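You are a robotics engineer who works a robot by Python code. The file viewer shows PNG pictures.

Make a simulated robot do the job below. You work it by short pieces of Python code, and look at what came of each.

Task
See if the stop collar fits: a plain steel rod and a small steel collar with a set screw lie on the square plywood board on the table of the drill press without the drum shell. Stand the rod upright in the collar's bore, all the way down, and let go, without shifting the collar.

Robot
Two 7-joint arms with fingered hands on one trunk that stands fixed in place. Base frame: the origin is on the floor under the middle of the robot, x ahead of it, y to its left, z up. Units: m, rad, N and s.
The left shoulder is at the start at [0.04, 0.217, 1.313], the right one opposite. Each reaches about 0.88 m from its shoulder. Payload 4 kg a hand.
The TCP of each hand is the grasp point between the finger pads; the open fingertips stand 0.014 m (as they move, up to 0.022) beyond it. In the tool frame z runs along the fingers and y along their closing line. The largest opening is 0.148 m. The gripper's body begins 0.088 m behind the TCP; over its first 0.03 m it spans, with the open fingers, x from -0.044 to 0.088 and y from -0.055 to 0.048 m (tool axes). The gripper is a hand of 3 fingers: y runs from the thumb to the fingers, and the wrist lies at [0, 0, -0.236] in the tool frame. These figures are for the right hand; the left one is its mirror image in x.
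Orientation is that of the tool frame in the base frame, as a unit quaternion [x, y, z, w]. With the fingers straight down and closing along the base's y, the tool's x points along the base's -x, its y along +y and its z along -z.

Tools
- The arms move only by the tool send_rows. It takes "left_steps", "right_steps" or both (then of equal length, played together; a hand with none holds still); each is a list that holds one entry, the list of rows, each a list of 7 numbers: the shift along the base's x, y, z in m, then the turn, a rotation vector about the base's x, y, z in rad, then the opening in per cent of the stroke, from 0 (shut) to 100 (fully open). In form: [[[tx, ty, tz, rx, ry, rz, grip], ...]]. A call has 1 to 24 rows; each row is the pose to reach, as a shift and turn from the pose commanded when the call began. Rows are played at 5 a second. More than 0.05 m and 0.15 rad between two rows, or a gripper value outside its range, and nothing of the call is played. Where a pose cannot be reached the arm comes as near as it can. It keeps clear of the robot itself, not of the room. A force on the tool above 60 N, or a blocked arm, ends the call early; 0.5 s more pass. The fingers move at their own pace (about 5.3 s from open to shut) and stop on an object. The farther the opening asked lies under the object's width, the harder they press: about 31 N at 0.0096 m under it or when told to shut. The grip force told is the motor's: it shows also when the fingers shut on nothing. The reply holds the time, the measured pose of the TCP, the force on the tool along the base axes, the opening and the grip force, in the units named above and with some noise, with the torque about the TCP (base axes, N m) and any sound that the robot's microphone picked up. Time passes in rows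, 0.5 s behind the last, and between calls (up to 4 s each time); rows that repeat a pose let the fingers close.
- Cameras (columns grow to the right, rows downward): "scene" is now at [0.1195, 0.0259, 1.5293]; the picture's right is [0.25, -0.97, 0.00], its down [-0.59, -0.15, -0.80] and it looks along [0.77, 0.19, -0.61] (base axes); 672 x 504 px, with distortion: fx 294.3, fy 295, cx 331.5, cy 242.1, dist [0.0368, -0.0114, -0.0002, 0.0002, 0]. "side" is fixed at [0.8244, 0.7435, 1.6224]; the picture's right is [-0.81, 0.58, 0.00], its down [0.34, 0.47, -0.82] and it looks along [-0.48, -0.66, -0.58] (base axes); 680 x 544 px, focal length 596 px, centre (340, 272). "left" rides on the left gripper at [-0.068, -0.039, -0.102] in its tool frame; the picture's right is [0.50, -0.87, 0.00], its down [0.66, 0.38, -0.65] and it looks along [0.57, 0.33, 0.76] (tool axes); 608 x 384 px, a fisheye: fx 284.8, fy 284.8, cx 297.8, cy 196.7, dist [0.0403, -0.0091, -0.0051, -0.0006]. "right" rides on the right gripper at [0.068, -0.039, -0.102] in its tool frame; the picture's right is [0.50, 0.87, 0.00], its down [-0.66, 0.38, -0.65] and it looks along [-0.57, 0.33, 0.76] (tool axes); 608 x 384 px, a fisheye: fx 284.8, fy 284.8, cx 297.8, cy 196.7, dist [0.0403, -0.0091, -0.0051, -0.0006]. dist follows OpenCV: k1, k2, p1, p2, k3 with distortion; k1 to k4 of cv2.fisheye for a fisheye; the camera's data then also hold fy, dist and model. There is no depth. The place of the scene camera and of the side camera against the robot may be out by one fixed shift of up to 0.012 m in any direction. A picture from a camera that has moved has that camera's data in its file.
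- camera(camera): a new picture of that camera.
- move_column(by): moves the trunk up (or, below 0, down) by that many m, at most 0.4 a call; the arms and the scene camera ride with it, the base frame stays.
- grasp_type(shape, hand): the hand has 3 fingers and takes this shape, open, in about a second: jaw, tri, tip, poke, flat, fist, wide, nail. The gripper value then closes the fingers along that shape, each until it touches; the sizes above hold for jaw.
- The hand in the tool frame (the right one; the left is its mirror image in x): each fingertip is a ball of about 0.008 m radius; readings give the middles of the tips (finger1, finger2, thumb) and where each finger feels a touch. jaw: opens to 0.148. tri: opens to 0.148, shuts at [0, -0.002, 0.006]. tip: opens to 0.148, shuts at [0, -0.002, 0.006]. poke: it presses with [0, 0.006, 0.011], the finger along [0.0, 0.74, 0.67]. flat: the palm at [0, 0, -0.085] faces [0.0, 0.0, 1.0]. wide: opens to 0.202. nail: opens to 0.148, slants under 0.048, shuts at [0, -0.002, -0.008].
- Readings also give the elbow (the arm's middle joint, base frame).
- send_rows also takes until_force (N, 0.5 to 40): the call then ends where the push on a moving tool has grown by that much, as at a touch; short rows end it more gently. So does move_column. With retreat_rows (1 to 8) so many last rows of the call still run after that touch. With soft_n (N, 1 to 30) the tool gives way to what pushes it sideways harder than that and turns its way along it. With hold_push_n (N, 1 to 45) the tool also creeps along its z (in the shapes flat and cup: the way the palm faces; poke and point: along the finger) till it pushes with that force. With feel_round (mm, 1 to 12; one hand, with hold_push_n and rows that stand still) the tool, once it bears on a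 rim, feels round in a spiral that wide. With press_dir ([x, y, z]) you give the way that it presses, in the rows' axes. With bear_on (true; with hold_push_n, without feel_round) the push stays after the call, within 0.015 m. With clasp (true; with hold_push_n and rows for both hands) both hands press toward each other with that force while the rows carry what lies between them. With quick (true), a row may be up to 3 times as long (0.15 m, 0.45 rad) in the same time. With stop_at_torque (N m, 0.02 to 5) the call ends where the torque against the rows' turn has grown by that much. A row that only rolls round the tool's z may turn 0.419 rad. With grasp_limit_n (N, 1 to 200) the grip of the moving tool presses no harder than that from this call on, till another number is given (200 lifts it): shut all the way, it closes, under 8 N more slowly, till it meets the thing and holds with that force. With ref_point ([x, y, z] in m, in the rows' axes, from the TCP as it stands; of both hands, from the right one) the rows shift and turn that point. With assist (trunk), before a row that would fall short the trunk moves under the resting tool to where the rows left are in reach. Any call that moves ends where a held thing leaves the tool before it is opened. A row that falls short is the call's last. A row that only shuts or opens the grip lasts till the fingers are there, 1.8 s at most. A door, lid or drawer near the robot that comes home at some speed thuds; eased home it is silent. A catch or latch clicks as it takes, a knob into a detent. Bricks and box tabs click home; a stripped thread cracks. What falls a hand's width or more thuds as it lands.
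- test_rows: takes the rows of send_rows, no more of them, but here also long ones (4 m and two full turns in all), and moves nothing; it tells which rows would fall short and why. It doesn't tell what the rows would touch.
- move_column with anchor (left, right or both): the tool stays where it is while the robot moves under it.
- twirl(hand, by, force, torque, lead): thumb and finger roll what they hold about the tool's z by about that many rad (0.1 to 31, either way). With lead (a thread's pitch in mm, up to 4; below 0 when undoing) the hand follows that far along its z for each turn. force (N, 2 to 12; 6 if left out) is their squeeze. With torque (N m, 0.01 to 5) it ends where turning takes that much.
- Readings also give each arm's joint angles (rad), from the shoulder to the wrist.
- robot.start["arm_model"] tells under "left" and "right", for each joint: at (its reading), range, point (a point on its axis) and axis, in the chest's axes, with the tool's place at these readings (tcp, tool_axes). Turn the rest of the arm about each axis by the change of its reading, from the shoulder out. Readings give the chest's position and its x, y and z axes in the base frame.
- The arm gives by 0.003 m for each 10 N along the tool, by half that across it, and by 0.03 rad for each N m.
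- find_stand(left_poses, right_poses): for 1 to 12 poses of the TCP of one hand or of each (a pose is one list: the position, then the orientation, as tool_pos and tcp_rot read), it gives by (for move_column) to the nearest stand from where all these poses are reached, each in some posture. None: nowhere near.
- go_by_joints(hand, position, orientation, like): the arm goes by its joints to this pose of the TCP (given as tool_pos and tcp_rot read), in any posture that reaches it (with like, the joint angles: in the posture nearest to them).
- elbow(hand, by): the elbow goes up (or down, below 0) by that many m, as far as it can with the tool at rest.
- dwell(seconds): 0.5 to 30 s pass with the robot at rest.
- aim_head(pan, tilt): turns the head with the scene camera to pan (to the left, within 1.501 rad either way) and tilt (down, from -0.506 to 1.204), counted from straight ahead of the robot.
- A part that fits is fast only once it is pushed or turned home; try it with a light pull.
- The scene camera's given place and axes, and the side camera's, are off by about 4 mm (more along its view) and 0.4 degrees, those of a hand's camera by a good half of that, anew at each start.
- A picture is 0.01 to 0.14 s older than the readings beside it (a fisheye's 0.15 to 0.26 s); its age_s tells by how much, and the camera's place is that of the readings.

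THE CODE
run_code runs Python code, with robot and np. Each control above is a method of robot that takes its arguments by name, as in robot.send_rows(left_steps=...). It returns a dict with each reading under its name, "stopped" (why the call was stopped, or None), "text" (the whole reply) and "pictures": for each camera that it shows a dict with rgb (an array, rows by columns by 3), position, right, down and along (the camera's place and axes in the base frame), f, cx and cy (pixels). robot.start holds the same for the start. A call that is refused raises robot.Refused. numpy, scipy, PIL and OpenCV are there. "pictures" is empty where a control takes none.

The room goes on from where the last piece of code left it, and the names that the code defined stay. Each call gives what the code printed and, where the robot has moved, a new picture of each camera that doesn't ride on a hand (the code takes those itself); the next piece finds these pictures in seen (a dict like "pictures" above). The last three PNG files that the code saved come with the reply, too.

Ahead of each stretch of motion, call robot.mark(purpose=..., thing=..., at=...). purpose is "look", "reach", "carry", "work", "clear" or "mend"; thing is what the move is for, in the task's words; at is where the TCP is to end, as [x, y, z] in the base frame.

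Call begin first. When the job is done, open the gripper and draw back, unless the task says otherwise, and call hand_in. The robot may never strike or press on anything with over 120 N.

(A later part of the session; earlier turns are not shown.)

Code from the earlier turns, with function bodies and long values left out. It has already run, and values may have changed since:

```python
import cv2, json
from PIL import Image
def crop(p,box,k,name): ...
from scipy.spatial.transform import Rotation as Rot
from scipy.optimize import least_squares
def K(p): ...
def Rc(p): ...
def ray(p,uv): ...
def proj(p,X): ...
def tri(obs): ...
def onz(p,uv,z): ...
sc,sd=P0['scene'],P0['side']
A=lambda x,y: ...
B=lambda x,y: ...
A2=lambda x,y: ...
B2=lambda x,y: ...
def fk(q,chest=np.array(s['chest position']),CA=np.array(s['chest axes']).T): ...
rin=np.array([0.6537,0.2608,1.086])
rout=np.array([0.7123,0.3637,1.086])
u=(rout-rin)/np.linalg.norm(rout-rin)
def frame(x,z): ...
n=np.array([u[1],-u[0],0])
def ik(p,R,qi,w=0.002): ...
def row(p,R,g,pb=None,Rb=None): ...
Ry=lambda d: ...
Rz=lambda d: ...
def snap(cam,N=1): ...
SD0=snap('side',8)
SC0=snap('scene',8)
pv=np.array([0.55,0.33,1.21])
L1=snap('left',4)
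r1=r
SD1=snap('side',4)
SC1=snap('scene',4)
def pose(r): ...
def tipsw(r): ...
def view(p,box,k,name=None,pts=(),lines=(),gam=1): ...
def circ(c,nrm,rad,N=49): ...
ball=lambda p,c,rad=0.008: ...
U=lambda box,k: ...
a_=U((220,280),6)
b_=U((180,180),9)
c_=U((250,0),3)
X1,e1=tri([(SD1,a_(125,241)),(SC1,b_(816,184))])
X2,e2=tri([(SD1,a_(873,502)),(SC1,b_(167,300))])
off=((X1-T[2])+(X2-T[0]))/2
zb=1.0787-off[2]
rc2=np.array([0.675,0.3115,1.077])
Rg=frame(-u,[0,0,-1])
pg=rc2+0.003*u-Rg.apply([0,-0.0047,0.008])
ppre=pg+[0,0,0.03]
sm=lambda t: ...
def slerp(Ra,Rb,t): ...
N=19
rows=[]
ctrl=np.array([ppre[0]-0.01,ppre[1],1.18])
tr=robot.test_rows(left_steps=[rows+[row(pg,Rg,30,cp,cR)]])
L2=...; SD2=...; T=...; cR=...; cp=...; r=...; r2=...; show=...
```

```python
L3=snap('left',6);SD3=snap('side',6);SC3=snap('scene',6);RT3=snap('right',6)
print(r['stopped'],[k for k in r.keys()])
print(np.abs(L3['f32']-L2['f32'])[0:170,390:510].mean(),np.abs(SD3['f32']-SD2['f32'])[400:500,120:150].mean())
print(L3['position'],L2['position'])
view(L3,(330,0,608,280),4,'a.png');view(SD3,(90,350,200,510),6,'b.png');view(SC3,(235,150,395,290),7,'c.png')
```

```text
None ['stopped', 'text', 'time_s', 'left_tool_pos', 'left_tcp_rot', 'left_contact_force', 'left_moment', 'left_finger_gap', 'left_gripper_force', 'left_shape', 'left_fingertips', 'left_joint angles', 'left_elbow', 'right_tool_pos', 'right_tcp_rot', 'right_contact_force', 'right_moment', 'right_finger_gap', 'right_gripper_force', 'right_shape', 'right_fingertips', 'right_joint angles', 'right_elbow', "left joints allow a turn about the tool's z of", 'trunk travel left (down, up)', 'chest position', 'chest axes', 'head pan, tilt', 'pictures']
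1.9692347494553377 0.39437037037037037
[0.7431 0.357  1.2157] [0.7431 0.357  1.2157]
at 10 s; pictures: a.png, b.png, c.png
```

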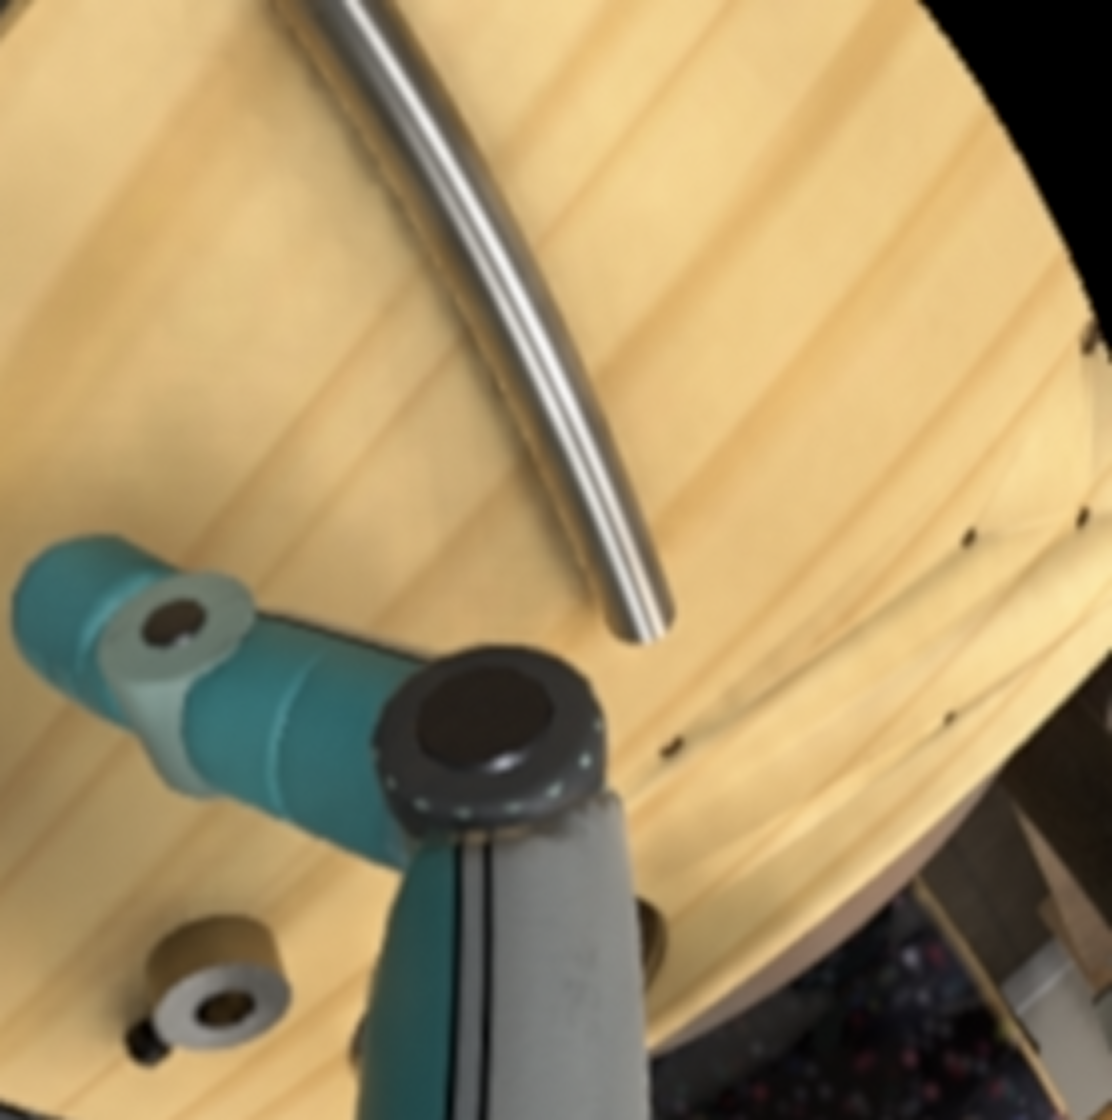

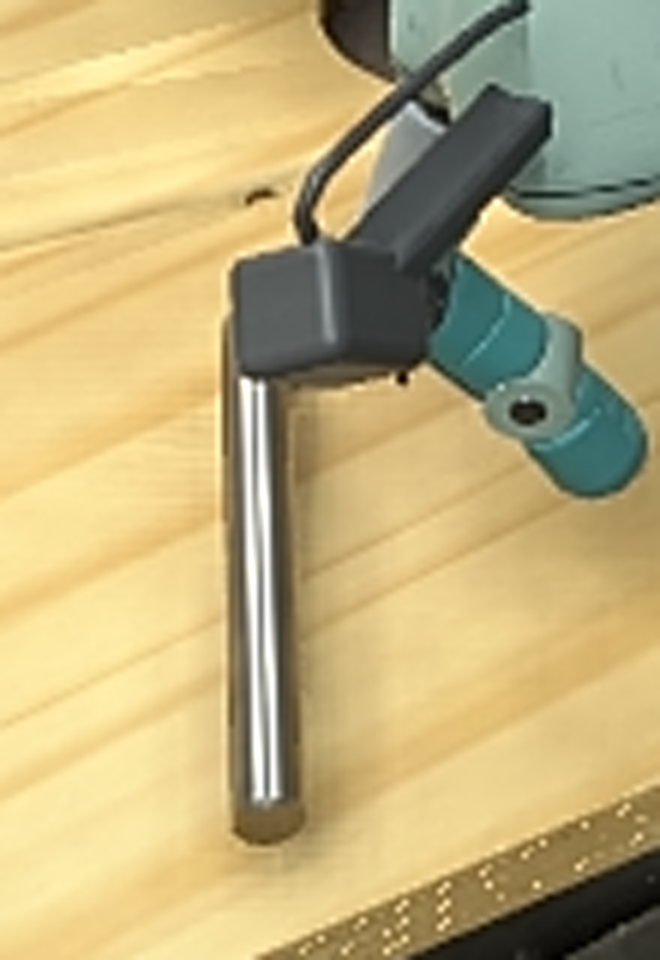

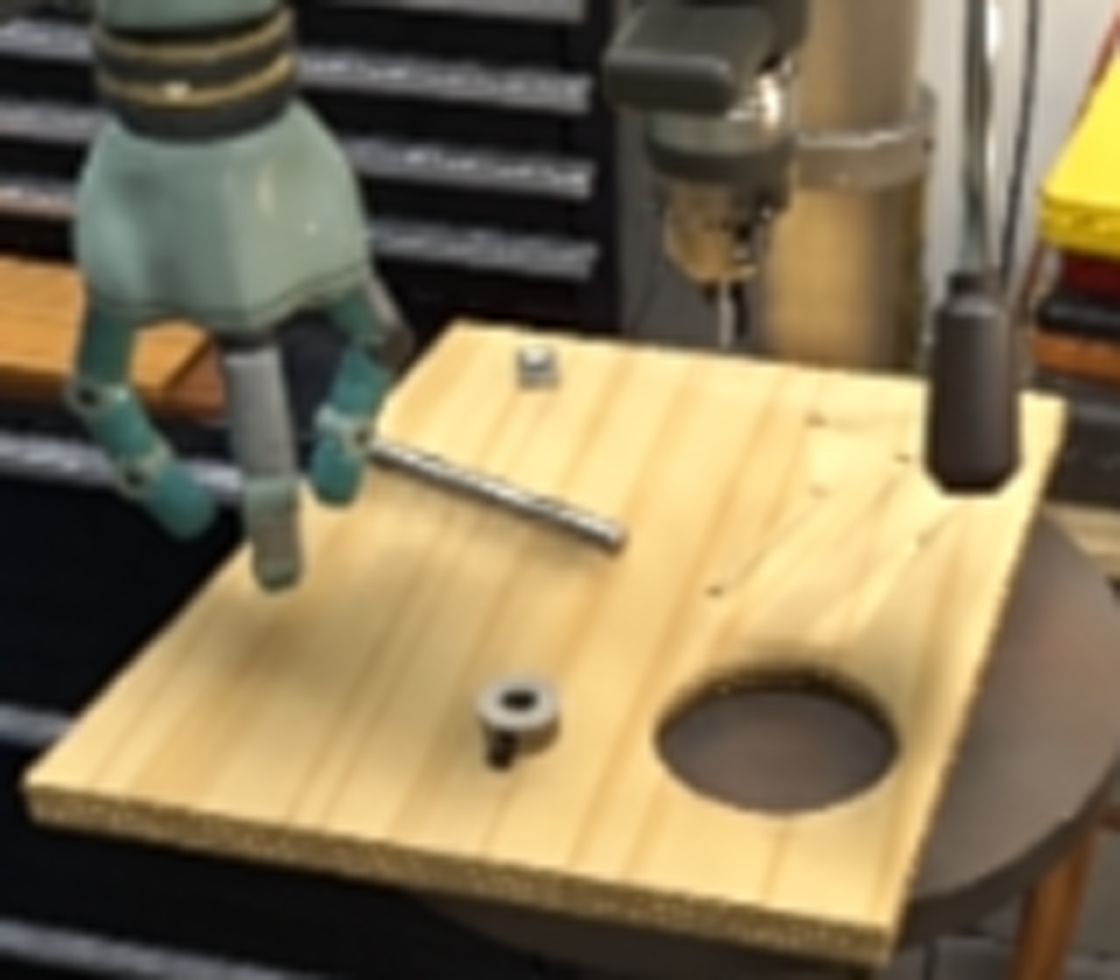

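```python
l3=U((330,0),4);s3=U((90,350),6);c3=U((235,150),7);h2=U((0,0),2)
L1['tool']=pose(r1);L3['tool']=pose(r2)
obs=[('col','side',SD0,(215.4,365.6)),('col','scene',SC0,(309.2,249.6)),('col','left',L3,l3(223,1007)),('col','scene',SC3,c3(518,701)),
('h1','left',L3,l3(672,747)),('h1','left',L1,c_(810,141)),('h1','side',SD3,s3(259,197)),('h1','scene',SC3,c3(713,591)),
('h2','left',L3,l3(968,537)),('h2','left',L1,c_(937,44)),('h2','side',SD3,B2(130,796)),('h2','scene',SC3,c3(820,490)),
('h3','left',L3,l3(950,718)),('h3','left',L1,c_(954,167)),('h3','side',SD3,B2(150,737)),('h3','scene',SC3,c3(920,541)),
('h4','left',L3,l3(1082,517)),('h4','side',SD3,B2(66,789)),('h4','scene',SC3,c3(904,458)),
('h5','left',L3,l3(1091,340)),('h5','side',SD3,B2(46,844)),('h5','scene',SC3,c3(815,418)),
('FL','left',L3,h2(359,441)),('FL','left',L1,c_(50,170)),('FL','side',SD3,(324,428)),('FL','scene',SC3,c3(22,780)),
('FR','side',SD3,(214,302.5)),('FR','scene',SC3,c3(893,930))]
def adj(p,cam,C):
    d,w=C[cam][:3],C[cam][3:];R=Rc(p);q=dict(p);q['position']=p['position']+R@d+(C['sh'] if cam in('side','scene') else 0)
    R2=R@Rot.from_rotvec(w).as_matrix();q['right'],q['down'],q['along']=R2.T;return q
T1=tipsw(r1)
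def BA(obs,zprior=None):
    names=sorted({o[0] for o in obs})
    def unpack(x):
        C={'left':x[0:6],'side':x[6:12],'scene':x[12:18],'sh':x[18:21]};zb=x[21]
        return C,zb,{nm:x[22+3*i:25+3*i] for i,nm in enumerate(names)}
    def f(x):
        C,zb,Pn=unpack(x);res=[]
        for nm,cam,p,uv in obs: res+=list((proj(adj(p,cam,C),Pn[nm])-uv)/0.5)
        for nm in names:
            if nm[0] in 'hF': res.append((Pn[nm][2]-zb)/0.0003)
        for cam,p,uv,X in [('side',SD1,a_(125,241),T1[2]),('scene',SC1,b_(816,184),T1[2]),('side',SD1,a_(873,502),T1[0]),('scene',SC1,b_(167,300),T1[0])]:
            res+=list((proj(adj(p,cam,C),X)-uv)/2.0)
        res+=list(C['left'][:3]/.002)+list(C['left'][3:]/.004)+list(C['side'][:3]/.004)+list(C['side'][3:]/.007)+list(C['scene'][:3]/.004)+list(C['scene'][3:]/.007)+list(C['sh']/.006)
        if zprior: res.append((zb-zprior)/0.0007)
        return np.array(res)
    x0=np.r_[np.zeros(21),1.07,np.concatenate([tri([(o[2],o[3]) for o in obs if o[0]==nm])[0] for nm in names])]
    sol=least_squares(f,x0,x_scale=0.003);return (*unpack(sol.x),sol)
C,zb,Pn,sol=BA(obs);print(C,zb,Pn,np.sqrt(np.mean(sol.fun**2)))
l,sdd,scc=adj(L3,'left',C),adj(SD3,'side',C),adj(SC3,'scene',C)
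e_out=onz(sdd,s3(268,822),zb+.006);e_in=onz(l,l3(641,621),zb+.006)
print(e_out,e_in,onz(scc,c3(619,541),zb+.006),np.linalg.norm(e_out-e_in))
u2=(e_out-e_in)/np.linalg.norm(e_out-e_in);n2=np.array([u2[1],-u2[0],0]);rc3=(e_out+e_in)/2
for nm,X in [('l',onz(l,l3(338,0),zb+.006)),('l',onz(l,l3(517,300),zb+.006)),('s',onz(sdd,s3(256,400),zb+.006))]: print(nm,(X-rc3)@n2,(X-rc3)@u2)
print(rc3,u2)
s0=adj(SD0,'side',C);o_in,o_out=onz(s0,B(537,545),zb+.006),onz(s0,B(494,1058),zb+.006);print(o_in,o_out,(rc3-(o_in+o_out)/2)@np.c_[u,n])
for k,(a,b) in {'toggle':(A2(275,277),B2(262,131)),'arm tip':(A2(285,645),B2(305,428)),'chuck':(A2(308,750),B2(215,598)),'head FL low':(A2(228,475),B2(243,345))}.items(): print(k,tri([(adj(sc,'scene',C),a),(s0,b)])[0])
for th in (14,16,18,20,22,24):
    R_=frame(-u2,n2*np.sin(np.radians(th))+np.array([0,0,-1])*np.cos(np.radians(th)));p_=rc3-R_.apply([0,-0.0047,0.014])
    print(th,p_,p_-R_.apply([0,0,.236]),robot.test_rows(left_steps=[[row(p_,R_,30,cp,cR)]])['text'].split('\n')[0])
```

```text
{'left': array([ 0.001 , -0.0017, -0.0013, -0.0006, -0.0015,  0.0013]), 'side': array([ 0.0016,  0.0014, -0.0032, -0.0022, -0.0026, -0.0025]), 'scene': array([ 0.0013,  0.0036, -0.0015, -0.0113,  0.0074,  0.004 ]), 'sh': array([-0.0051,  0.0035, -0.0028])} 1.0650889859617407 {'FL': array([0.5637, 0.3614, 1.065 ]), 'FR': array([0.5645, 0.0686, 1.065 ]), 'col': array([0.6275, 0.2072, 1.0784]), 'h1': array([0.7217, 0.1598, 1.0652]), 'h2': array([0.7994, 0.1357, 1.065 ]), 'h3': array([0.7743, 0.0901, 1.0651]), 'h4': array([0.8298, 0.1058, 1.0651]), 'h5': array([0.8502, 0.1456, 1.0652])} 0.5179410986100982
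[0.7742 0.3138 1.0711] [0.7359 0.1996 1.0711] [0.7371 0.2015 1.0711] 0.12044169060653628
l 0.001000126248850822 0.05525369232103891
l 0.0019739265901339473 0.006362350053787818
s -8.100995768159201e-05 -0.0397938070743274
[0.755  0.2567 1.0711] [0.3175 0.9482 0.    ]
[0.6474 0.2563 1.0711] [0.7071 0.3607 1.0711] [-0.0065  0.0932]
toggle [0.6451 0.1623 1.4503]
arm tip [0.6546 0.1614 1.2915]
chuck [0.723  0.1626 1.202 ]
head FL low [0.6846 0.1959 1.3623]
14 [0.7475 0.2592 1.0835] [0.6934 0.2774 1.3125] left hand would fall short: row 1 (row 1: the arm is stretched; short by 0.045 m and 0.14 rad; no clear posture reaches the last pose from here; it does with the tool turned by [-0.175, -0.489, 0.0] rad about the base axes; with assist the robot looks for a place from which the rows are in reach)
16 [0.7471 0.2594 1.0833] [0.6854 0.28   1.3101] every row is in reach
18 [0.7467 0.2595 1.083 ] [0.6775 0.2827 1.3074] every row is in reach
20 [0.7463 0.2596 1.0826] [0.6698 0.2853 1.3044] every row is in reach
22 [0.7459 0.2597 1.0823] [0.6621 0.2878 1.3011] every row is in reach
24 [0.7456 0.2599 1.082 ] [0.6545 0.2904 1.2976] every row is in reach
at 10 s; pictures: scene, side
```

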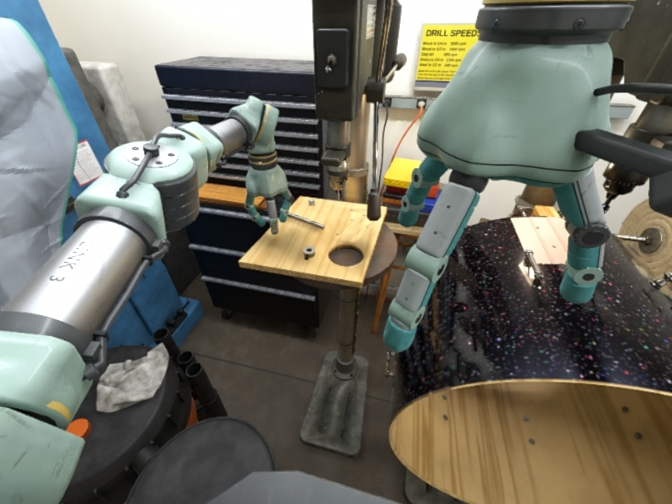

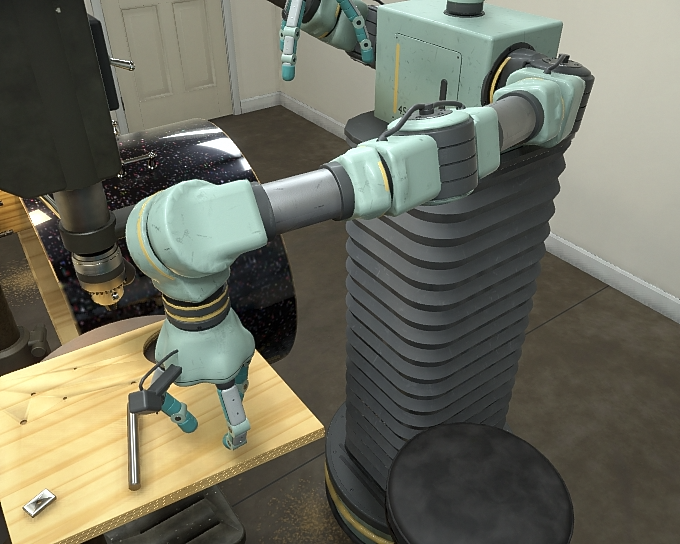

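```python
zb=1.066;rc3=np.array([0.7558,0.2565,zb+.006])
def lean(th,uu=None):
    uu=u2 if uu is None else uu;nn=np.array([uu[1],-uu[0],0])
    return frame(-uu,nn*np.sin(np.radians(th))+np.array([0,0,-1])*np.cos(np.radians(th)))
Rg=lean(17);pg=rc3+0.004*u2-Rg.apply([0,-0.0042,0.012]);ppre=pg+[0,0,0.021]
N=9;rows=[row(cp+(ppre-cp)*sm(i/N),slerp(cR,Rg,sm(i/N)),30-7*i/N,cp,cR) for i in range(1,N+1)]
tr=robot.test_rows(left_steps=[rows+[row(pg-[0,0,.005],Rg,23,cp,cR)]]);print(pg,tr['text'])
if 'fall short' not in tr['text']:
    robot.mark(purpose='reach',thing='steel rod',at=pg.tolist())
    r=robot.send_rows(left_steps=[rows]);cp,cR=ppre.copy(),Rg
    show(r);r4=r
    L4=snap('left',6);SD4=snap('side',4);SC4=snap('scene',4);T=tipsw(r)
    view(adj(L4,'left',C),(0,0,608,384),2,'a.png',T,[np.linspace(rc3-.06*u2,rc3+.06*u2,20)]+[ball(L4,c) for c in T])
    view(adj(SD4,'side',C),(70,340,230,510),6,'b.png',T)
```

```text
[0.7499 0.2627 1.0822] every row is in reach
left fingertips at the last pose, as now bent (base frame): [[0.747, 0.29, 1.067], [0.73, 0.243, 1.067], [0.779, 0.253, 1.08]]
time_s: 12.9
left_tool_pos: [0.7526, 0.2622, 1.1033]
left_tcp_rot: [-0.578, 0.802, -0.12, 0.086]
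left_contact_force: [-0.1, -0.4, -0.1]
left_moment: [0.01, 0.01, 0.0]
left_finger_gap: 0.0355
left_gripper_force: 0.0
left_shape: jaw
left_fingertips: [[-0.0218, 0.0123, 0.0048], [0.0218, 0.0132, 0.0047], [-0.0001, -0.0248, 0.0063]]
left_joint angles: [1.618, 0.223, -1.7, 0.276, -1.813, 1.538, -0.735]
left_elbow: [0.403, 0.2675, 1.325]
left joints allow a turn about the tool's z of: [2.269, -3.84]
chest position: [0.0075, 0.0014, 1.3128]
chest axes: [[1.0, 0.0, -0.0051], [0.0, 1.0, -0.0006], [0.0051, 0.0006, 1.0]]
at 13 s; pictures: scene, side, a.png, b.png
```

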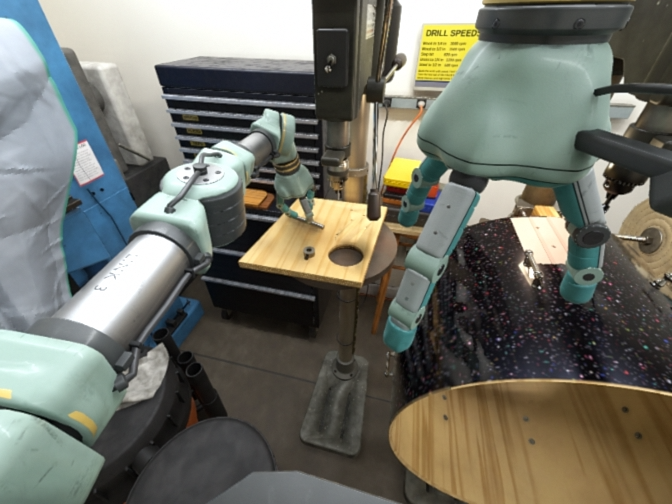

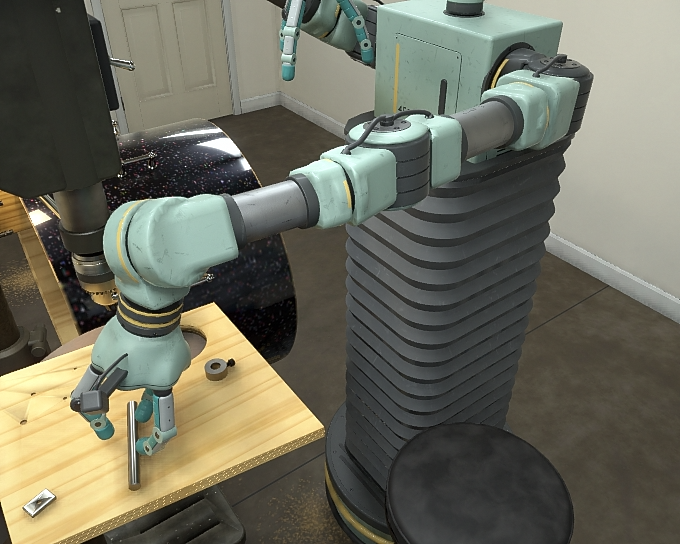

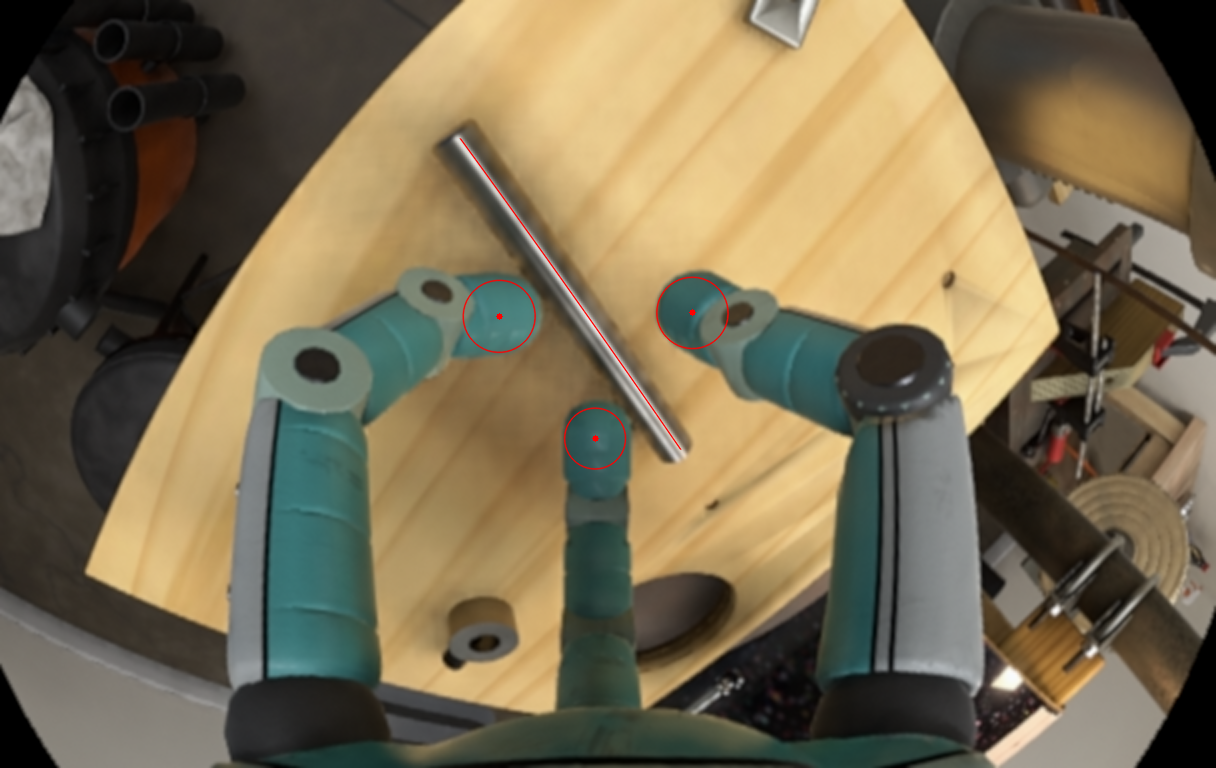

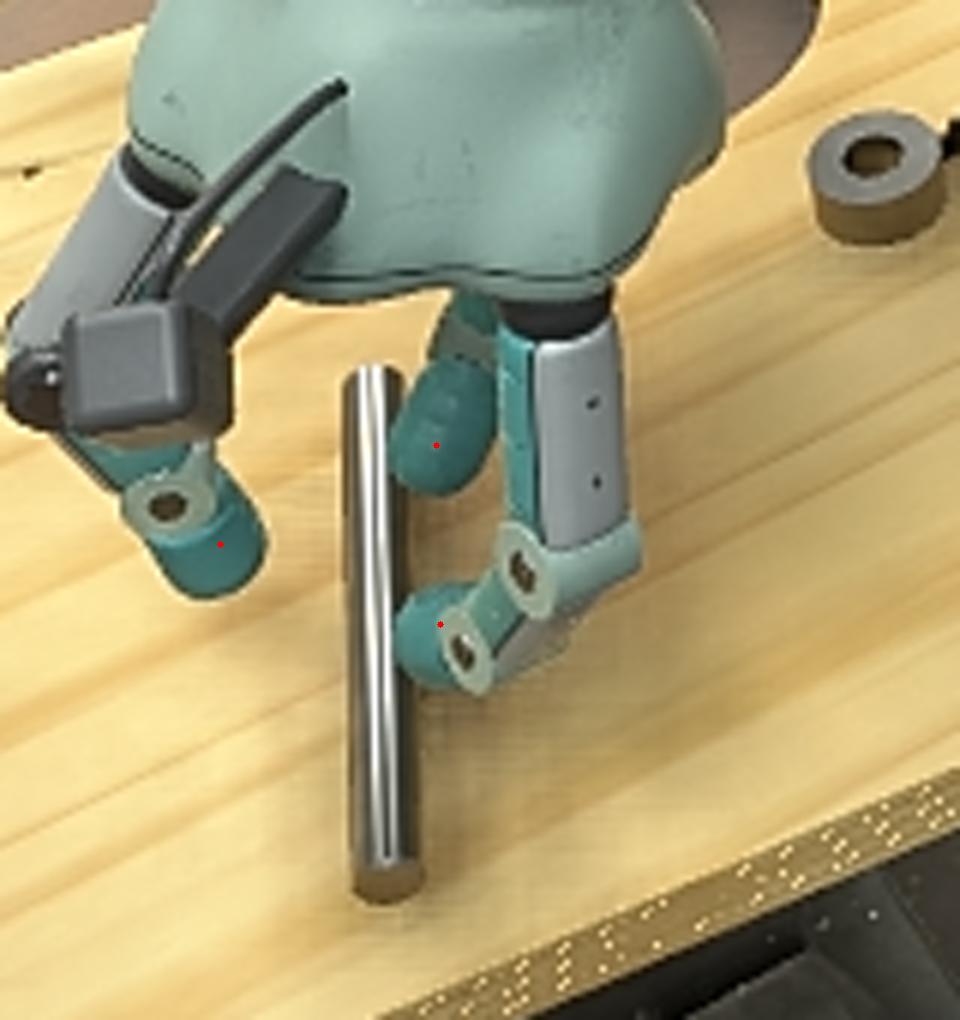

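```python
obs+=[('col','left',L4,h2(485,642)),('h1','left',L4,h2(712,505)),('h5','left',L4,h2(948,280)),('FL','left',L4,h2(85,572))]
C,zb_,Pn,sol=BA(obs);print(C,zb_,Pn['col'],np.sqrt(np.mean(sol.fun**2)))
l=adj(L4,'left',C)
for z in (zb_,zb_+.003):
    ea,eb=onz(l,h2(460,140),z+.006),onz(l,h2(678,452),z+.006);uu=(ea-eb)/np.linalg.norm(ea-eb);nn=np.array([uu[1],-uu[0],0]);m=(ea+eb)/2
    print(ea,eb,np.linalg.norm(ea-eb),uu);print((tipsw(r4)-m)@np.c_[uu,nn,[0,0,1]])
view(L4,(200,50,400,260),5,'a.png')
view(SC4,(265,180,335,240),14,'b.png')
```

```text
{'left': array([ 0.001 , -0.0015, -0.0001, -0.0004, -0.0006,  0.0001]), 'side': array([ 0.0018,  0.0014, -0.0028, -0.0019, -0.0024, -0.0037]), 'scene': array([ 0.0016,  0.0036, -0.0012, -0.0113,  0.0062,  0.0034]), 'sh': array([-0.0051,  0.0028, -0.0037])} 1.0645315127831432 [0.6271 0.2068 1.0776] 0.5205057973619657
[0.774  0.3124 1.0705] [0.735  0.1982 1.0705] 0.12067151414624161 [0.3237 0.9462 0.    ]
[[ 0.0277 -0.0146  0.0246]
 [-0.0159 -0.0151  0.0244]
 [ 0.0063  0.0215  0.034 ]]
[0.7742 0.3126 1.0735] [0.736  0.2009 1.0735] 0.11808104341252079 [0.3237 0.9462 0.    ]
[[ 0.026  -0.0147  0.0216]
 [-0.0176 -0.0152  0.0214]
 [ 0.0046  0.0214  0.031 ]]
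at 13 s; pictures: a.png, b.png
```

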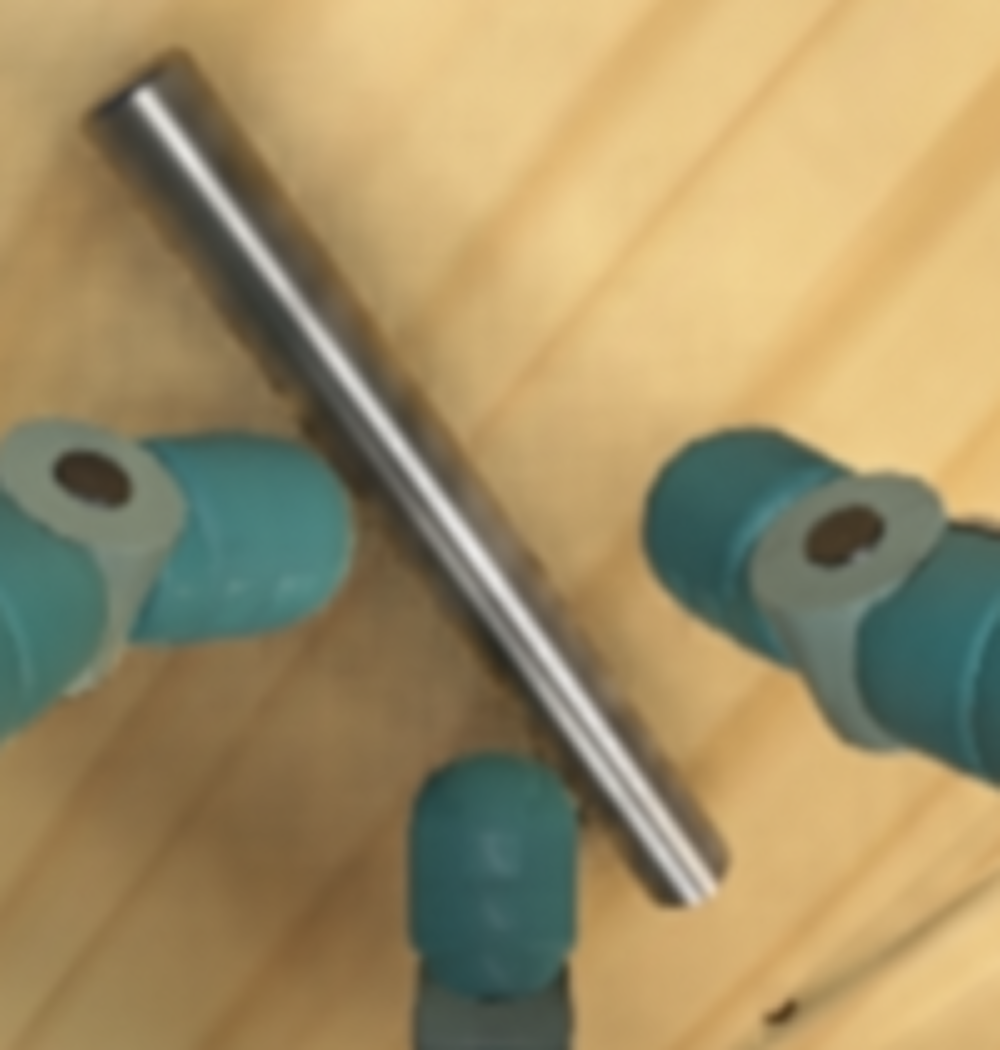

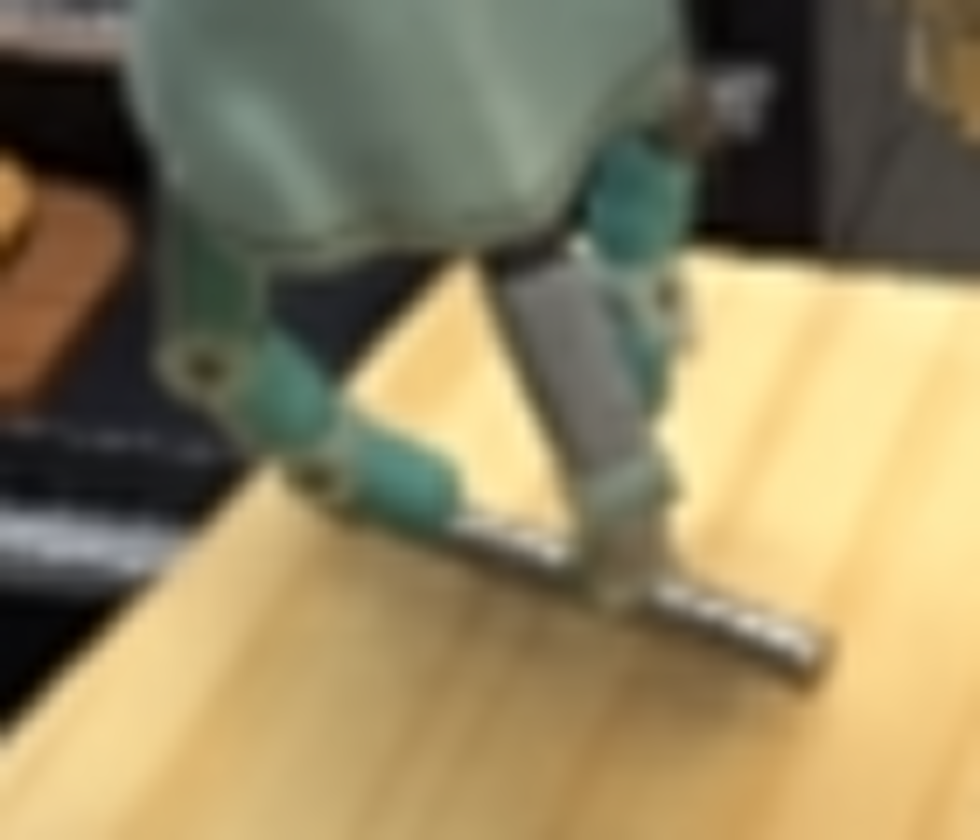

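```python
u2=np.array([0.322,0.9467,0]);u2/=np.linalg.norm(u2);n2=np.array([u2[1],-u2[0],0])
Rg=lean(16.3);rows=[]
for dz,f in [(0.003,.4),(0.007,.8),(0.011,1),(0.015,1),(0.018,1),(0.020,1),(0.0215,1),(0.023,1),(0.0245,1),(0.026,1),(0.0275,1)]:
    rows.append(row(cp-0.0032*f*n2-[0,0,dz],slerp(cR,Rg,f),23,cp,cR))
robot.mark(purpose='reach',thing='steel rod',at=(cp-0.0032*n2-[0,0,0.023]).tolist())
r=robot.send_rows(left_steps=[rows],until_force=2.5);show(r);r5=r
L5=snap('left',6);SD5=snap('side',4);T=tipsw(r);print(T)
view(L5,(200,20,400,260),4,'a.png');view(SD5,(70,360,230,510),6,'b.png')
```

```text
time_s: 14.7
left_tool_pos: [0.7508, 0.2621, 1.0887]
left_tcp_rot: [-0.579, 0.803, -0.115, 0.081]
left_contact_force: [0.0, 0.1, 2.2]
left_moment: [0.01, 0.02, -0.03]
left_finger_gap: 0.0342
left_gripper_force: 0.0
left_shape: jaw
left_fingertips: [[-0.0219, 0.0122, 0.0064], [0.0205, 0.0122, 0.0059], [-0.0001, -0.0248, 0.0063]]
left_touch: [[-0.0175, 0.0158, 0.0151], [0.0176, 0.0155, 0.0151], -]
left_joint angles: [1.59, 0.19, -1.702, 0.201, -1.805, 1.538, -0.777]
left_elbow: [0.4044, 0.2551, 1.3162]
left joints allow a turn about the tool's z of: [2.269, -3.84]
chest position: [0.0063, 0.0002, 1.3136]
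chest axes: [[1.0, 0.0, -0.0051], [0.0, 1.0, -0.0005], [0.0051, 0.0005, 1.0]]
stopped in row 6 (left hand): the force on the tool changed by as much as was asked; the commanded pose now lies on the row's line, as far along as the tool got
[[0.7483 0.286  1.0791]
 [0.7348 0.2458 1.0797]
 [0.7751 0.2541 1.0896]]
at 15 s; pictures: scene, side, a.png, b.png
```

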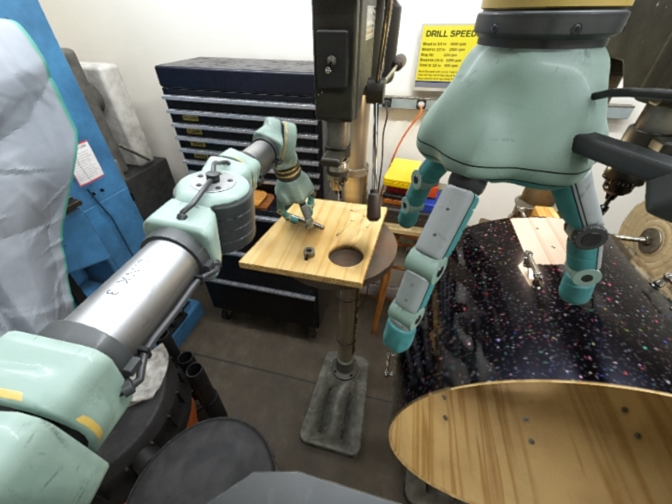

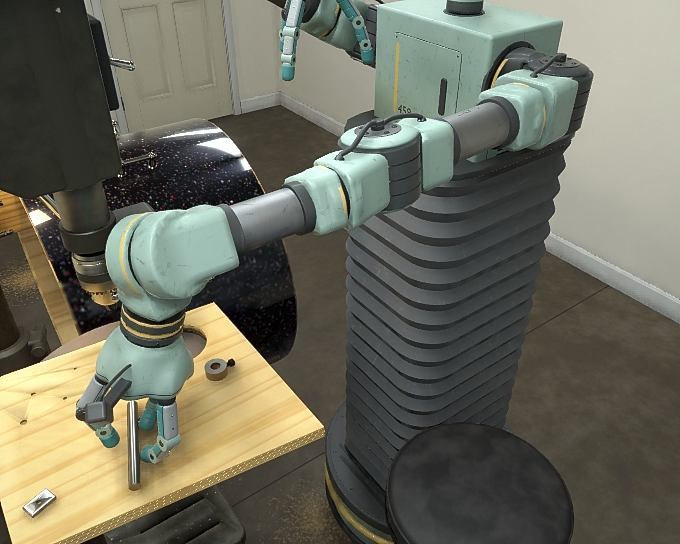

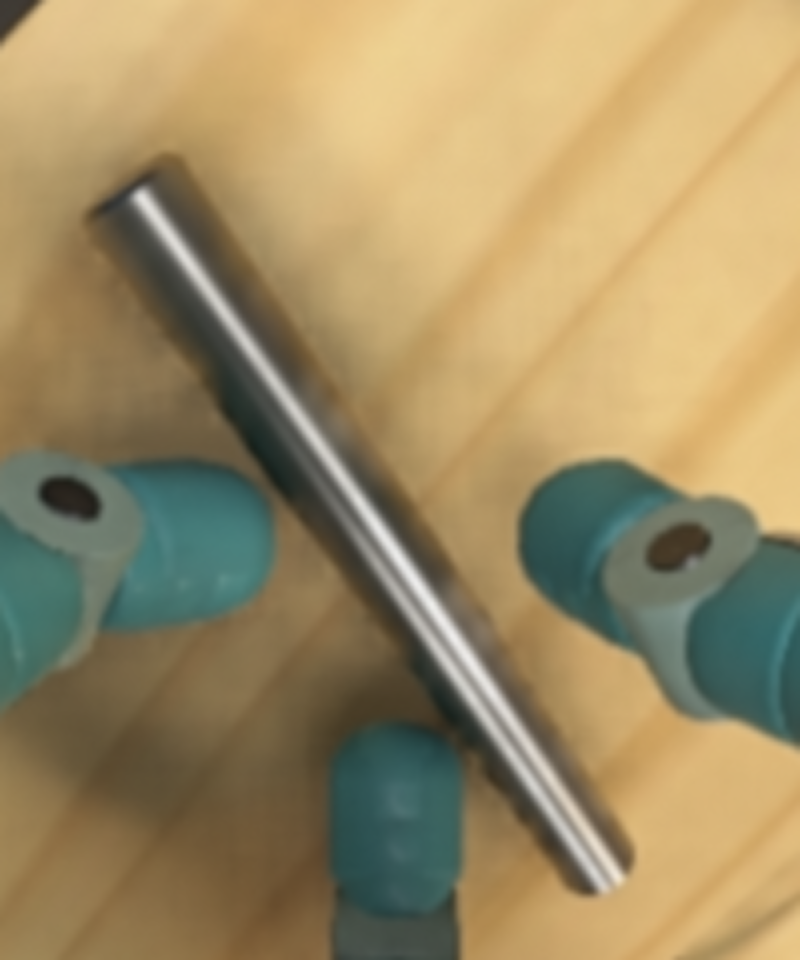

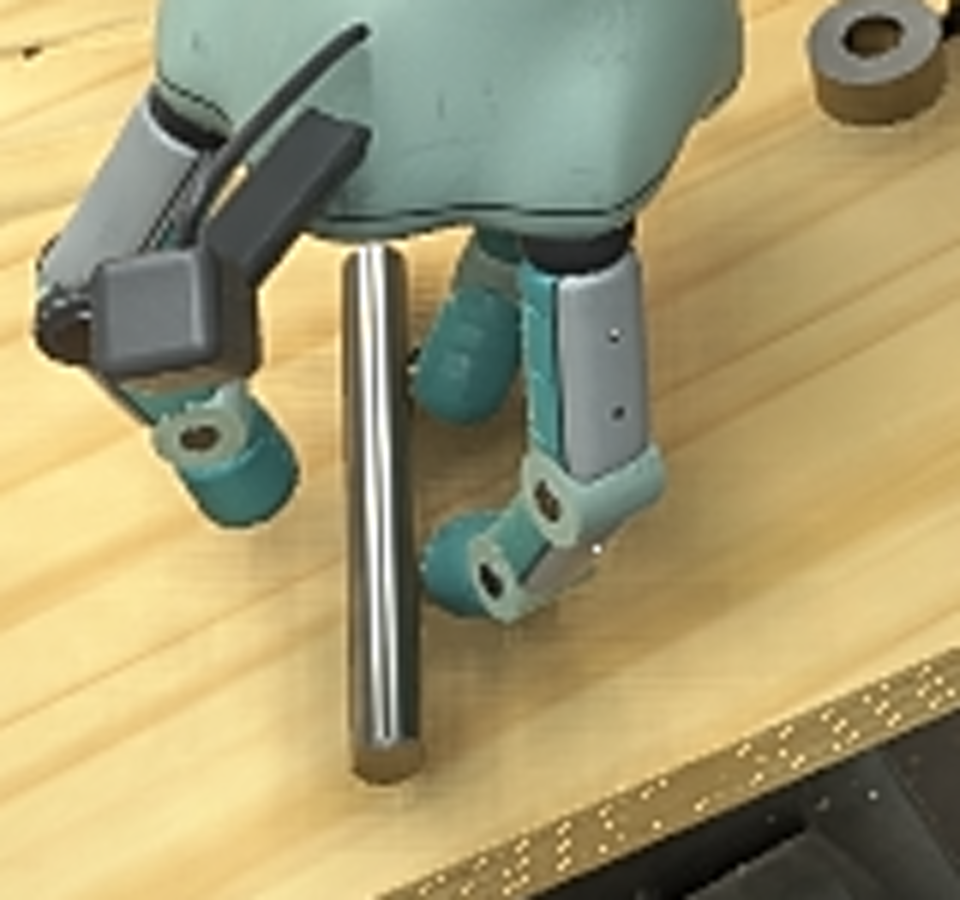

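```python
robot.mark(purpose='reach',thing='steel rod',at=[0.7508,0.2621,1.088])
rows=[[0,0,-0.0004,0,0,0,0],[0,0,-0.0008,0,0,0,0],[0,0,-0.0008,0,0,0,0],[0,0,-0.0008,0,0,0,0],[0,0,-0.0008,0,0,0,0]]
r=robot.send_rows(left_steps=[rows],grasp_limit_n=8);show(r);r6=r
L6=snap('left',6);SD6=snap('side',4);T=tipsw(r);print(T)
view(L6,(200,20,400,260),4,'a.png');view(SD6,(70,360,230,510),6,'b.png')
```

```text
time_s: 17.2
left_tool_pos: [0.7499, 0.2629, 1.0887]
left_tcp_rot: [-0.578, 0.804, -0.116, 0.082]
left_contact_force: [-1.1, 0.0, 3.3]
left_mean force: [-0.28, -0.07, 3.33]
left_moment: [-0.02, -0.01, -0.01]
left_finger_gap: 0.0053
left_gripper_force: 5.0
left_shape: jaw
left_fingertips: [[-0.0052, 0.0051, 0.0063], [0.0062, 0.0043, 0.0055], [0.0006, -0.013, 0.0058]]
left_touch: [-, -, [-0.0007, -0.0105, 0.0098]]
left_joint angles: [1.595, 0.227, -1.703, 0.286, -1.81, 1.522, -0.723]
left_elbow: [0.4017, 0.2702, 1.3209]
left joints allow a turn about the tool's z of: [2.269, -3.84]
chest position: [0.0055, -0.0007, 1.312]
chest axes: [[1.0, 0.0, -0.0045], [0.0, 1.0, -0.0004], [0.0045, 0.0004, 1.0]]
[[0.7486 0.2688 1.0812]
 [0.7455 0.2578 1.0822]
 [0.7631 0.2578 1.0868]]
at 17 s; pictures: scene, side, a.png, b.png
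```

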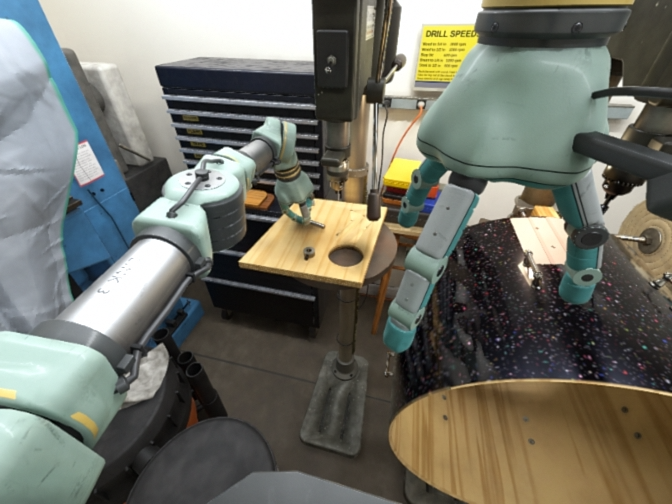

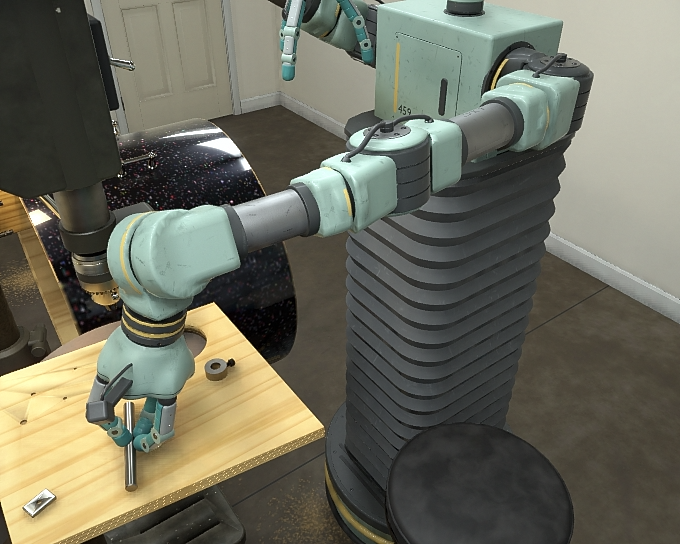

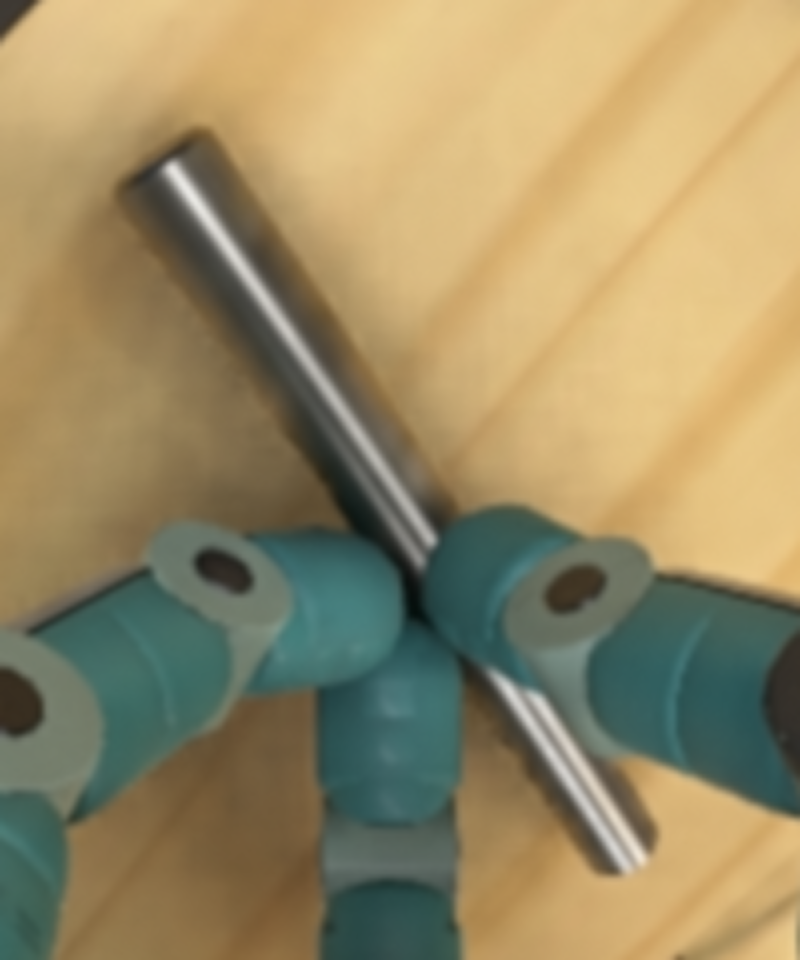

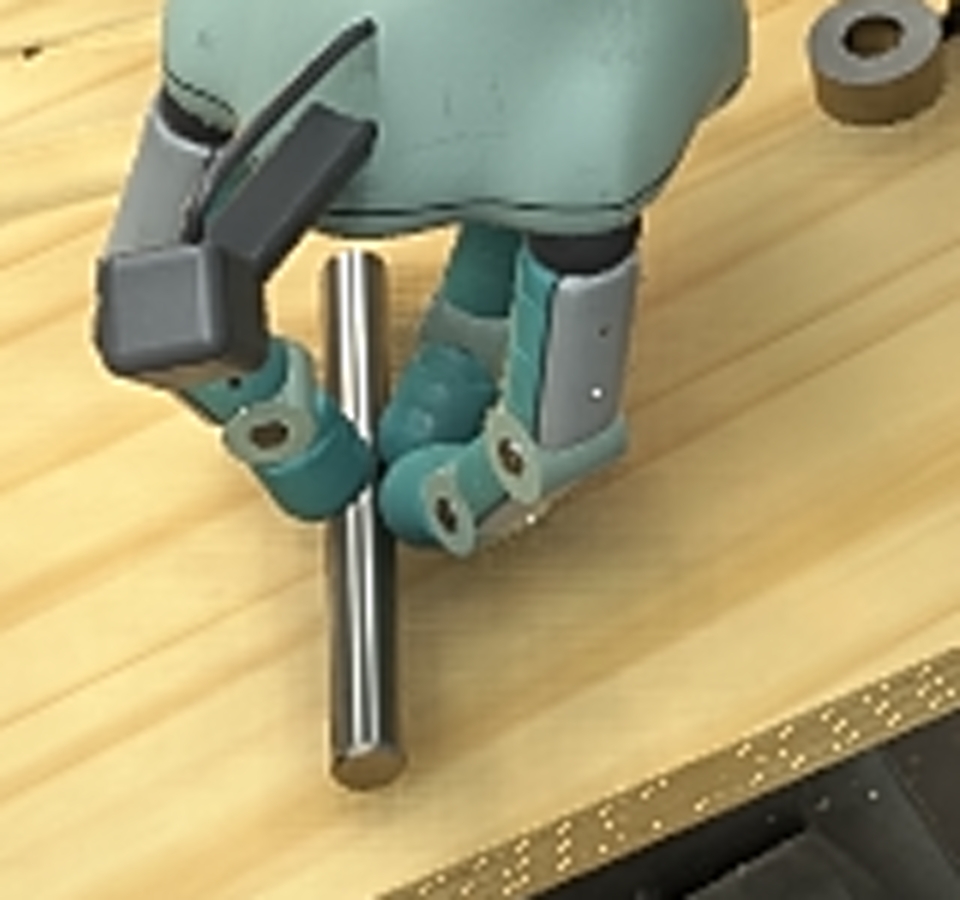

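```python
zb=1.0695
l=adj(L6,'left',C);l6=U((200,20),4)
ea,eb=onz(l,l6(166,166),zb_+.006),onz(l,l6(624,848),zb_+.006);print(ea,eb,(ea+eb)/2,(ea-eb)/np.linalg.norm(ea-eb))
rc4=np.array([0.7583,0.2556,zb+.006])
cp,cR=pose(r6)[0],lean(16.3)
Rk=lean(24);pk=rc4+0.020*n2-Rk.apply([0,0,0.006]);pk[2]=1.116
rows=[]
for dz,f in [(0.002,0),(0.006,0),(0.012,0.05),(0.019,0.25),(0.024,0.55),(0.0265,0.85),(0.0273,1)]:
    p=cp+(pk-cp)*f;p[2]=cp[2]+dz;rows.append(row(p,slerp(cR,Rk,min(1,f+0.05*(dz>0.003))),0,cp,cR))
tr=robot.test_rows(left_steps=[rows]);print(tr['text'])
if 'fall short' not in tr['text']:
    robot.mark(purpose='mend',thing='steel rod',at=[pk[0],pk[1],1.085])
    r=robot.send_rows(left_steps=[rows]);show(r)
    if not r['stopped']:
        r=robot.grasp_type(shape='poke',hand='left');show(r)
    r7=r;L7=snap('left',6);SD7=snap('side',4);T=tipsw(r);print(T)
    view(L7,(0,0,608,384),2,'a.png');view(SD7,(40,340,200,510),6,'b.png')
```

```text
[0.7784 0.3118 1.0705] [0.7399 0.1968 1.0705] [0.7591 0.2543 1.0705] [0.3171 0.9484 0.    ]
every row is in reach
left fingertips at the last pose, as now bent (base frame): [[0.772, 0.257, 1.107], [0.769, 0.245, 1.108], [0.785, 0.246, 1.115]]
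time_s: 18.8
left_tool_pos: [0.7601, 0.2596, 1.1078]
left_tcp_rot: [-0.576, 0.801, -0.133, 0.096]
left_contact_force: [0.5, -0.5, -0.2]
left_moment: [0.0, 0.01, 0.02]
left_finger_gap: 0.0001
left_gripper_force: 3.0
left_shape: jaw
left_fingertips: [[-0.0062, 0.0039, 0.0073], [0.0061, 0.004, 0.0073], [0.001, -0.0086, 0.0065]]
left_joint angles: [1.623, 0.257, -1.689, 0.354, -1.808, 1.487, -0.672]
left_elbow: [0.4048, 0.2786, 1.3309]
left joints allow a turn about the tool's z of: [2.269, -3.84]
chest position: [0.006, -0.0002, 1.313]
chest axes: [[1.0, 0.0, -0.0053], [0.0, 1.0, -0.0004], [0.0053, 0.0004, 1.0]]
stopped in row 5 (left hand): the held thing left the tool; the commanded pose is now the measured one
[[0.7608 0.2659 1.0996]
 [0.7568 0.2543 1.0996]
 [0.7695 0.2554 1.1044]]
at 19 s; pictures: scene, side, a.png, b.png
```

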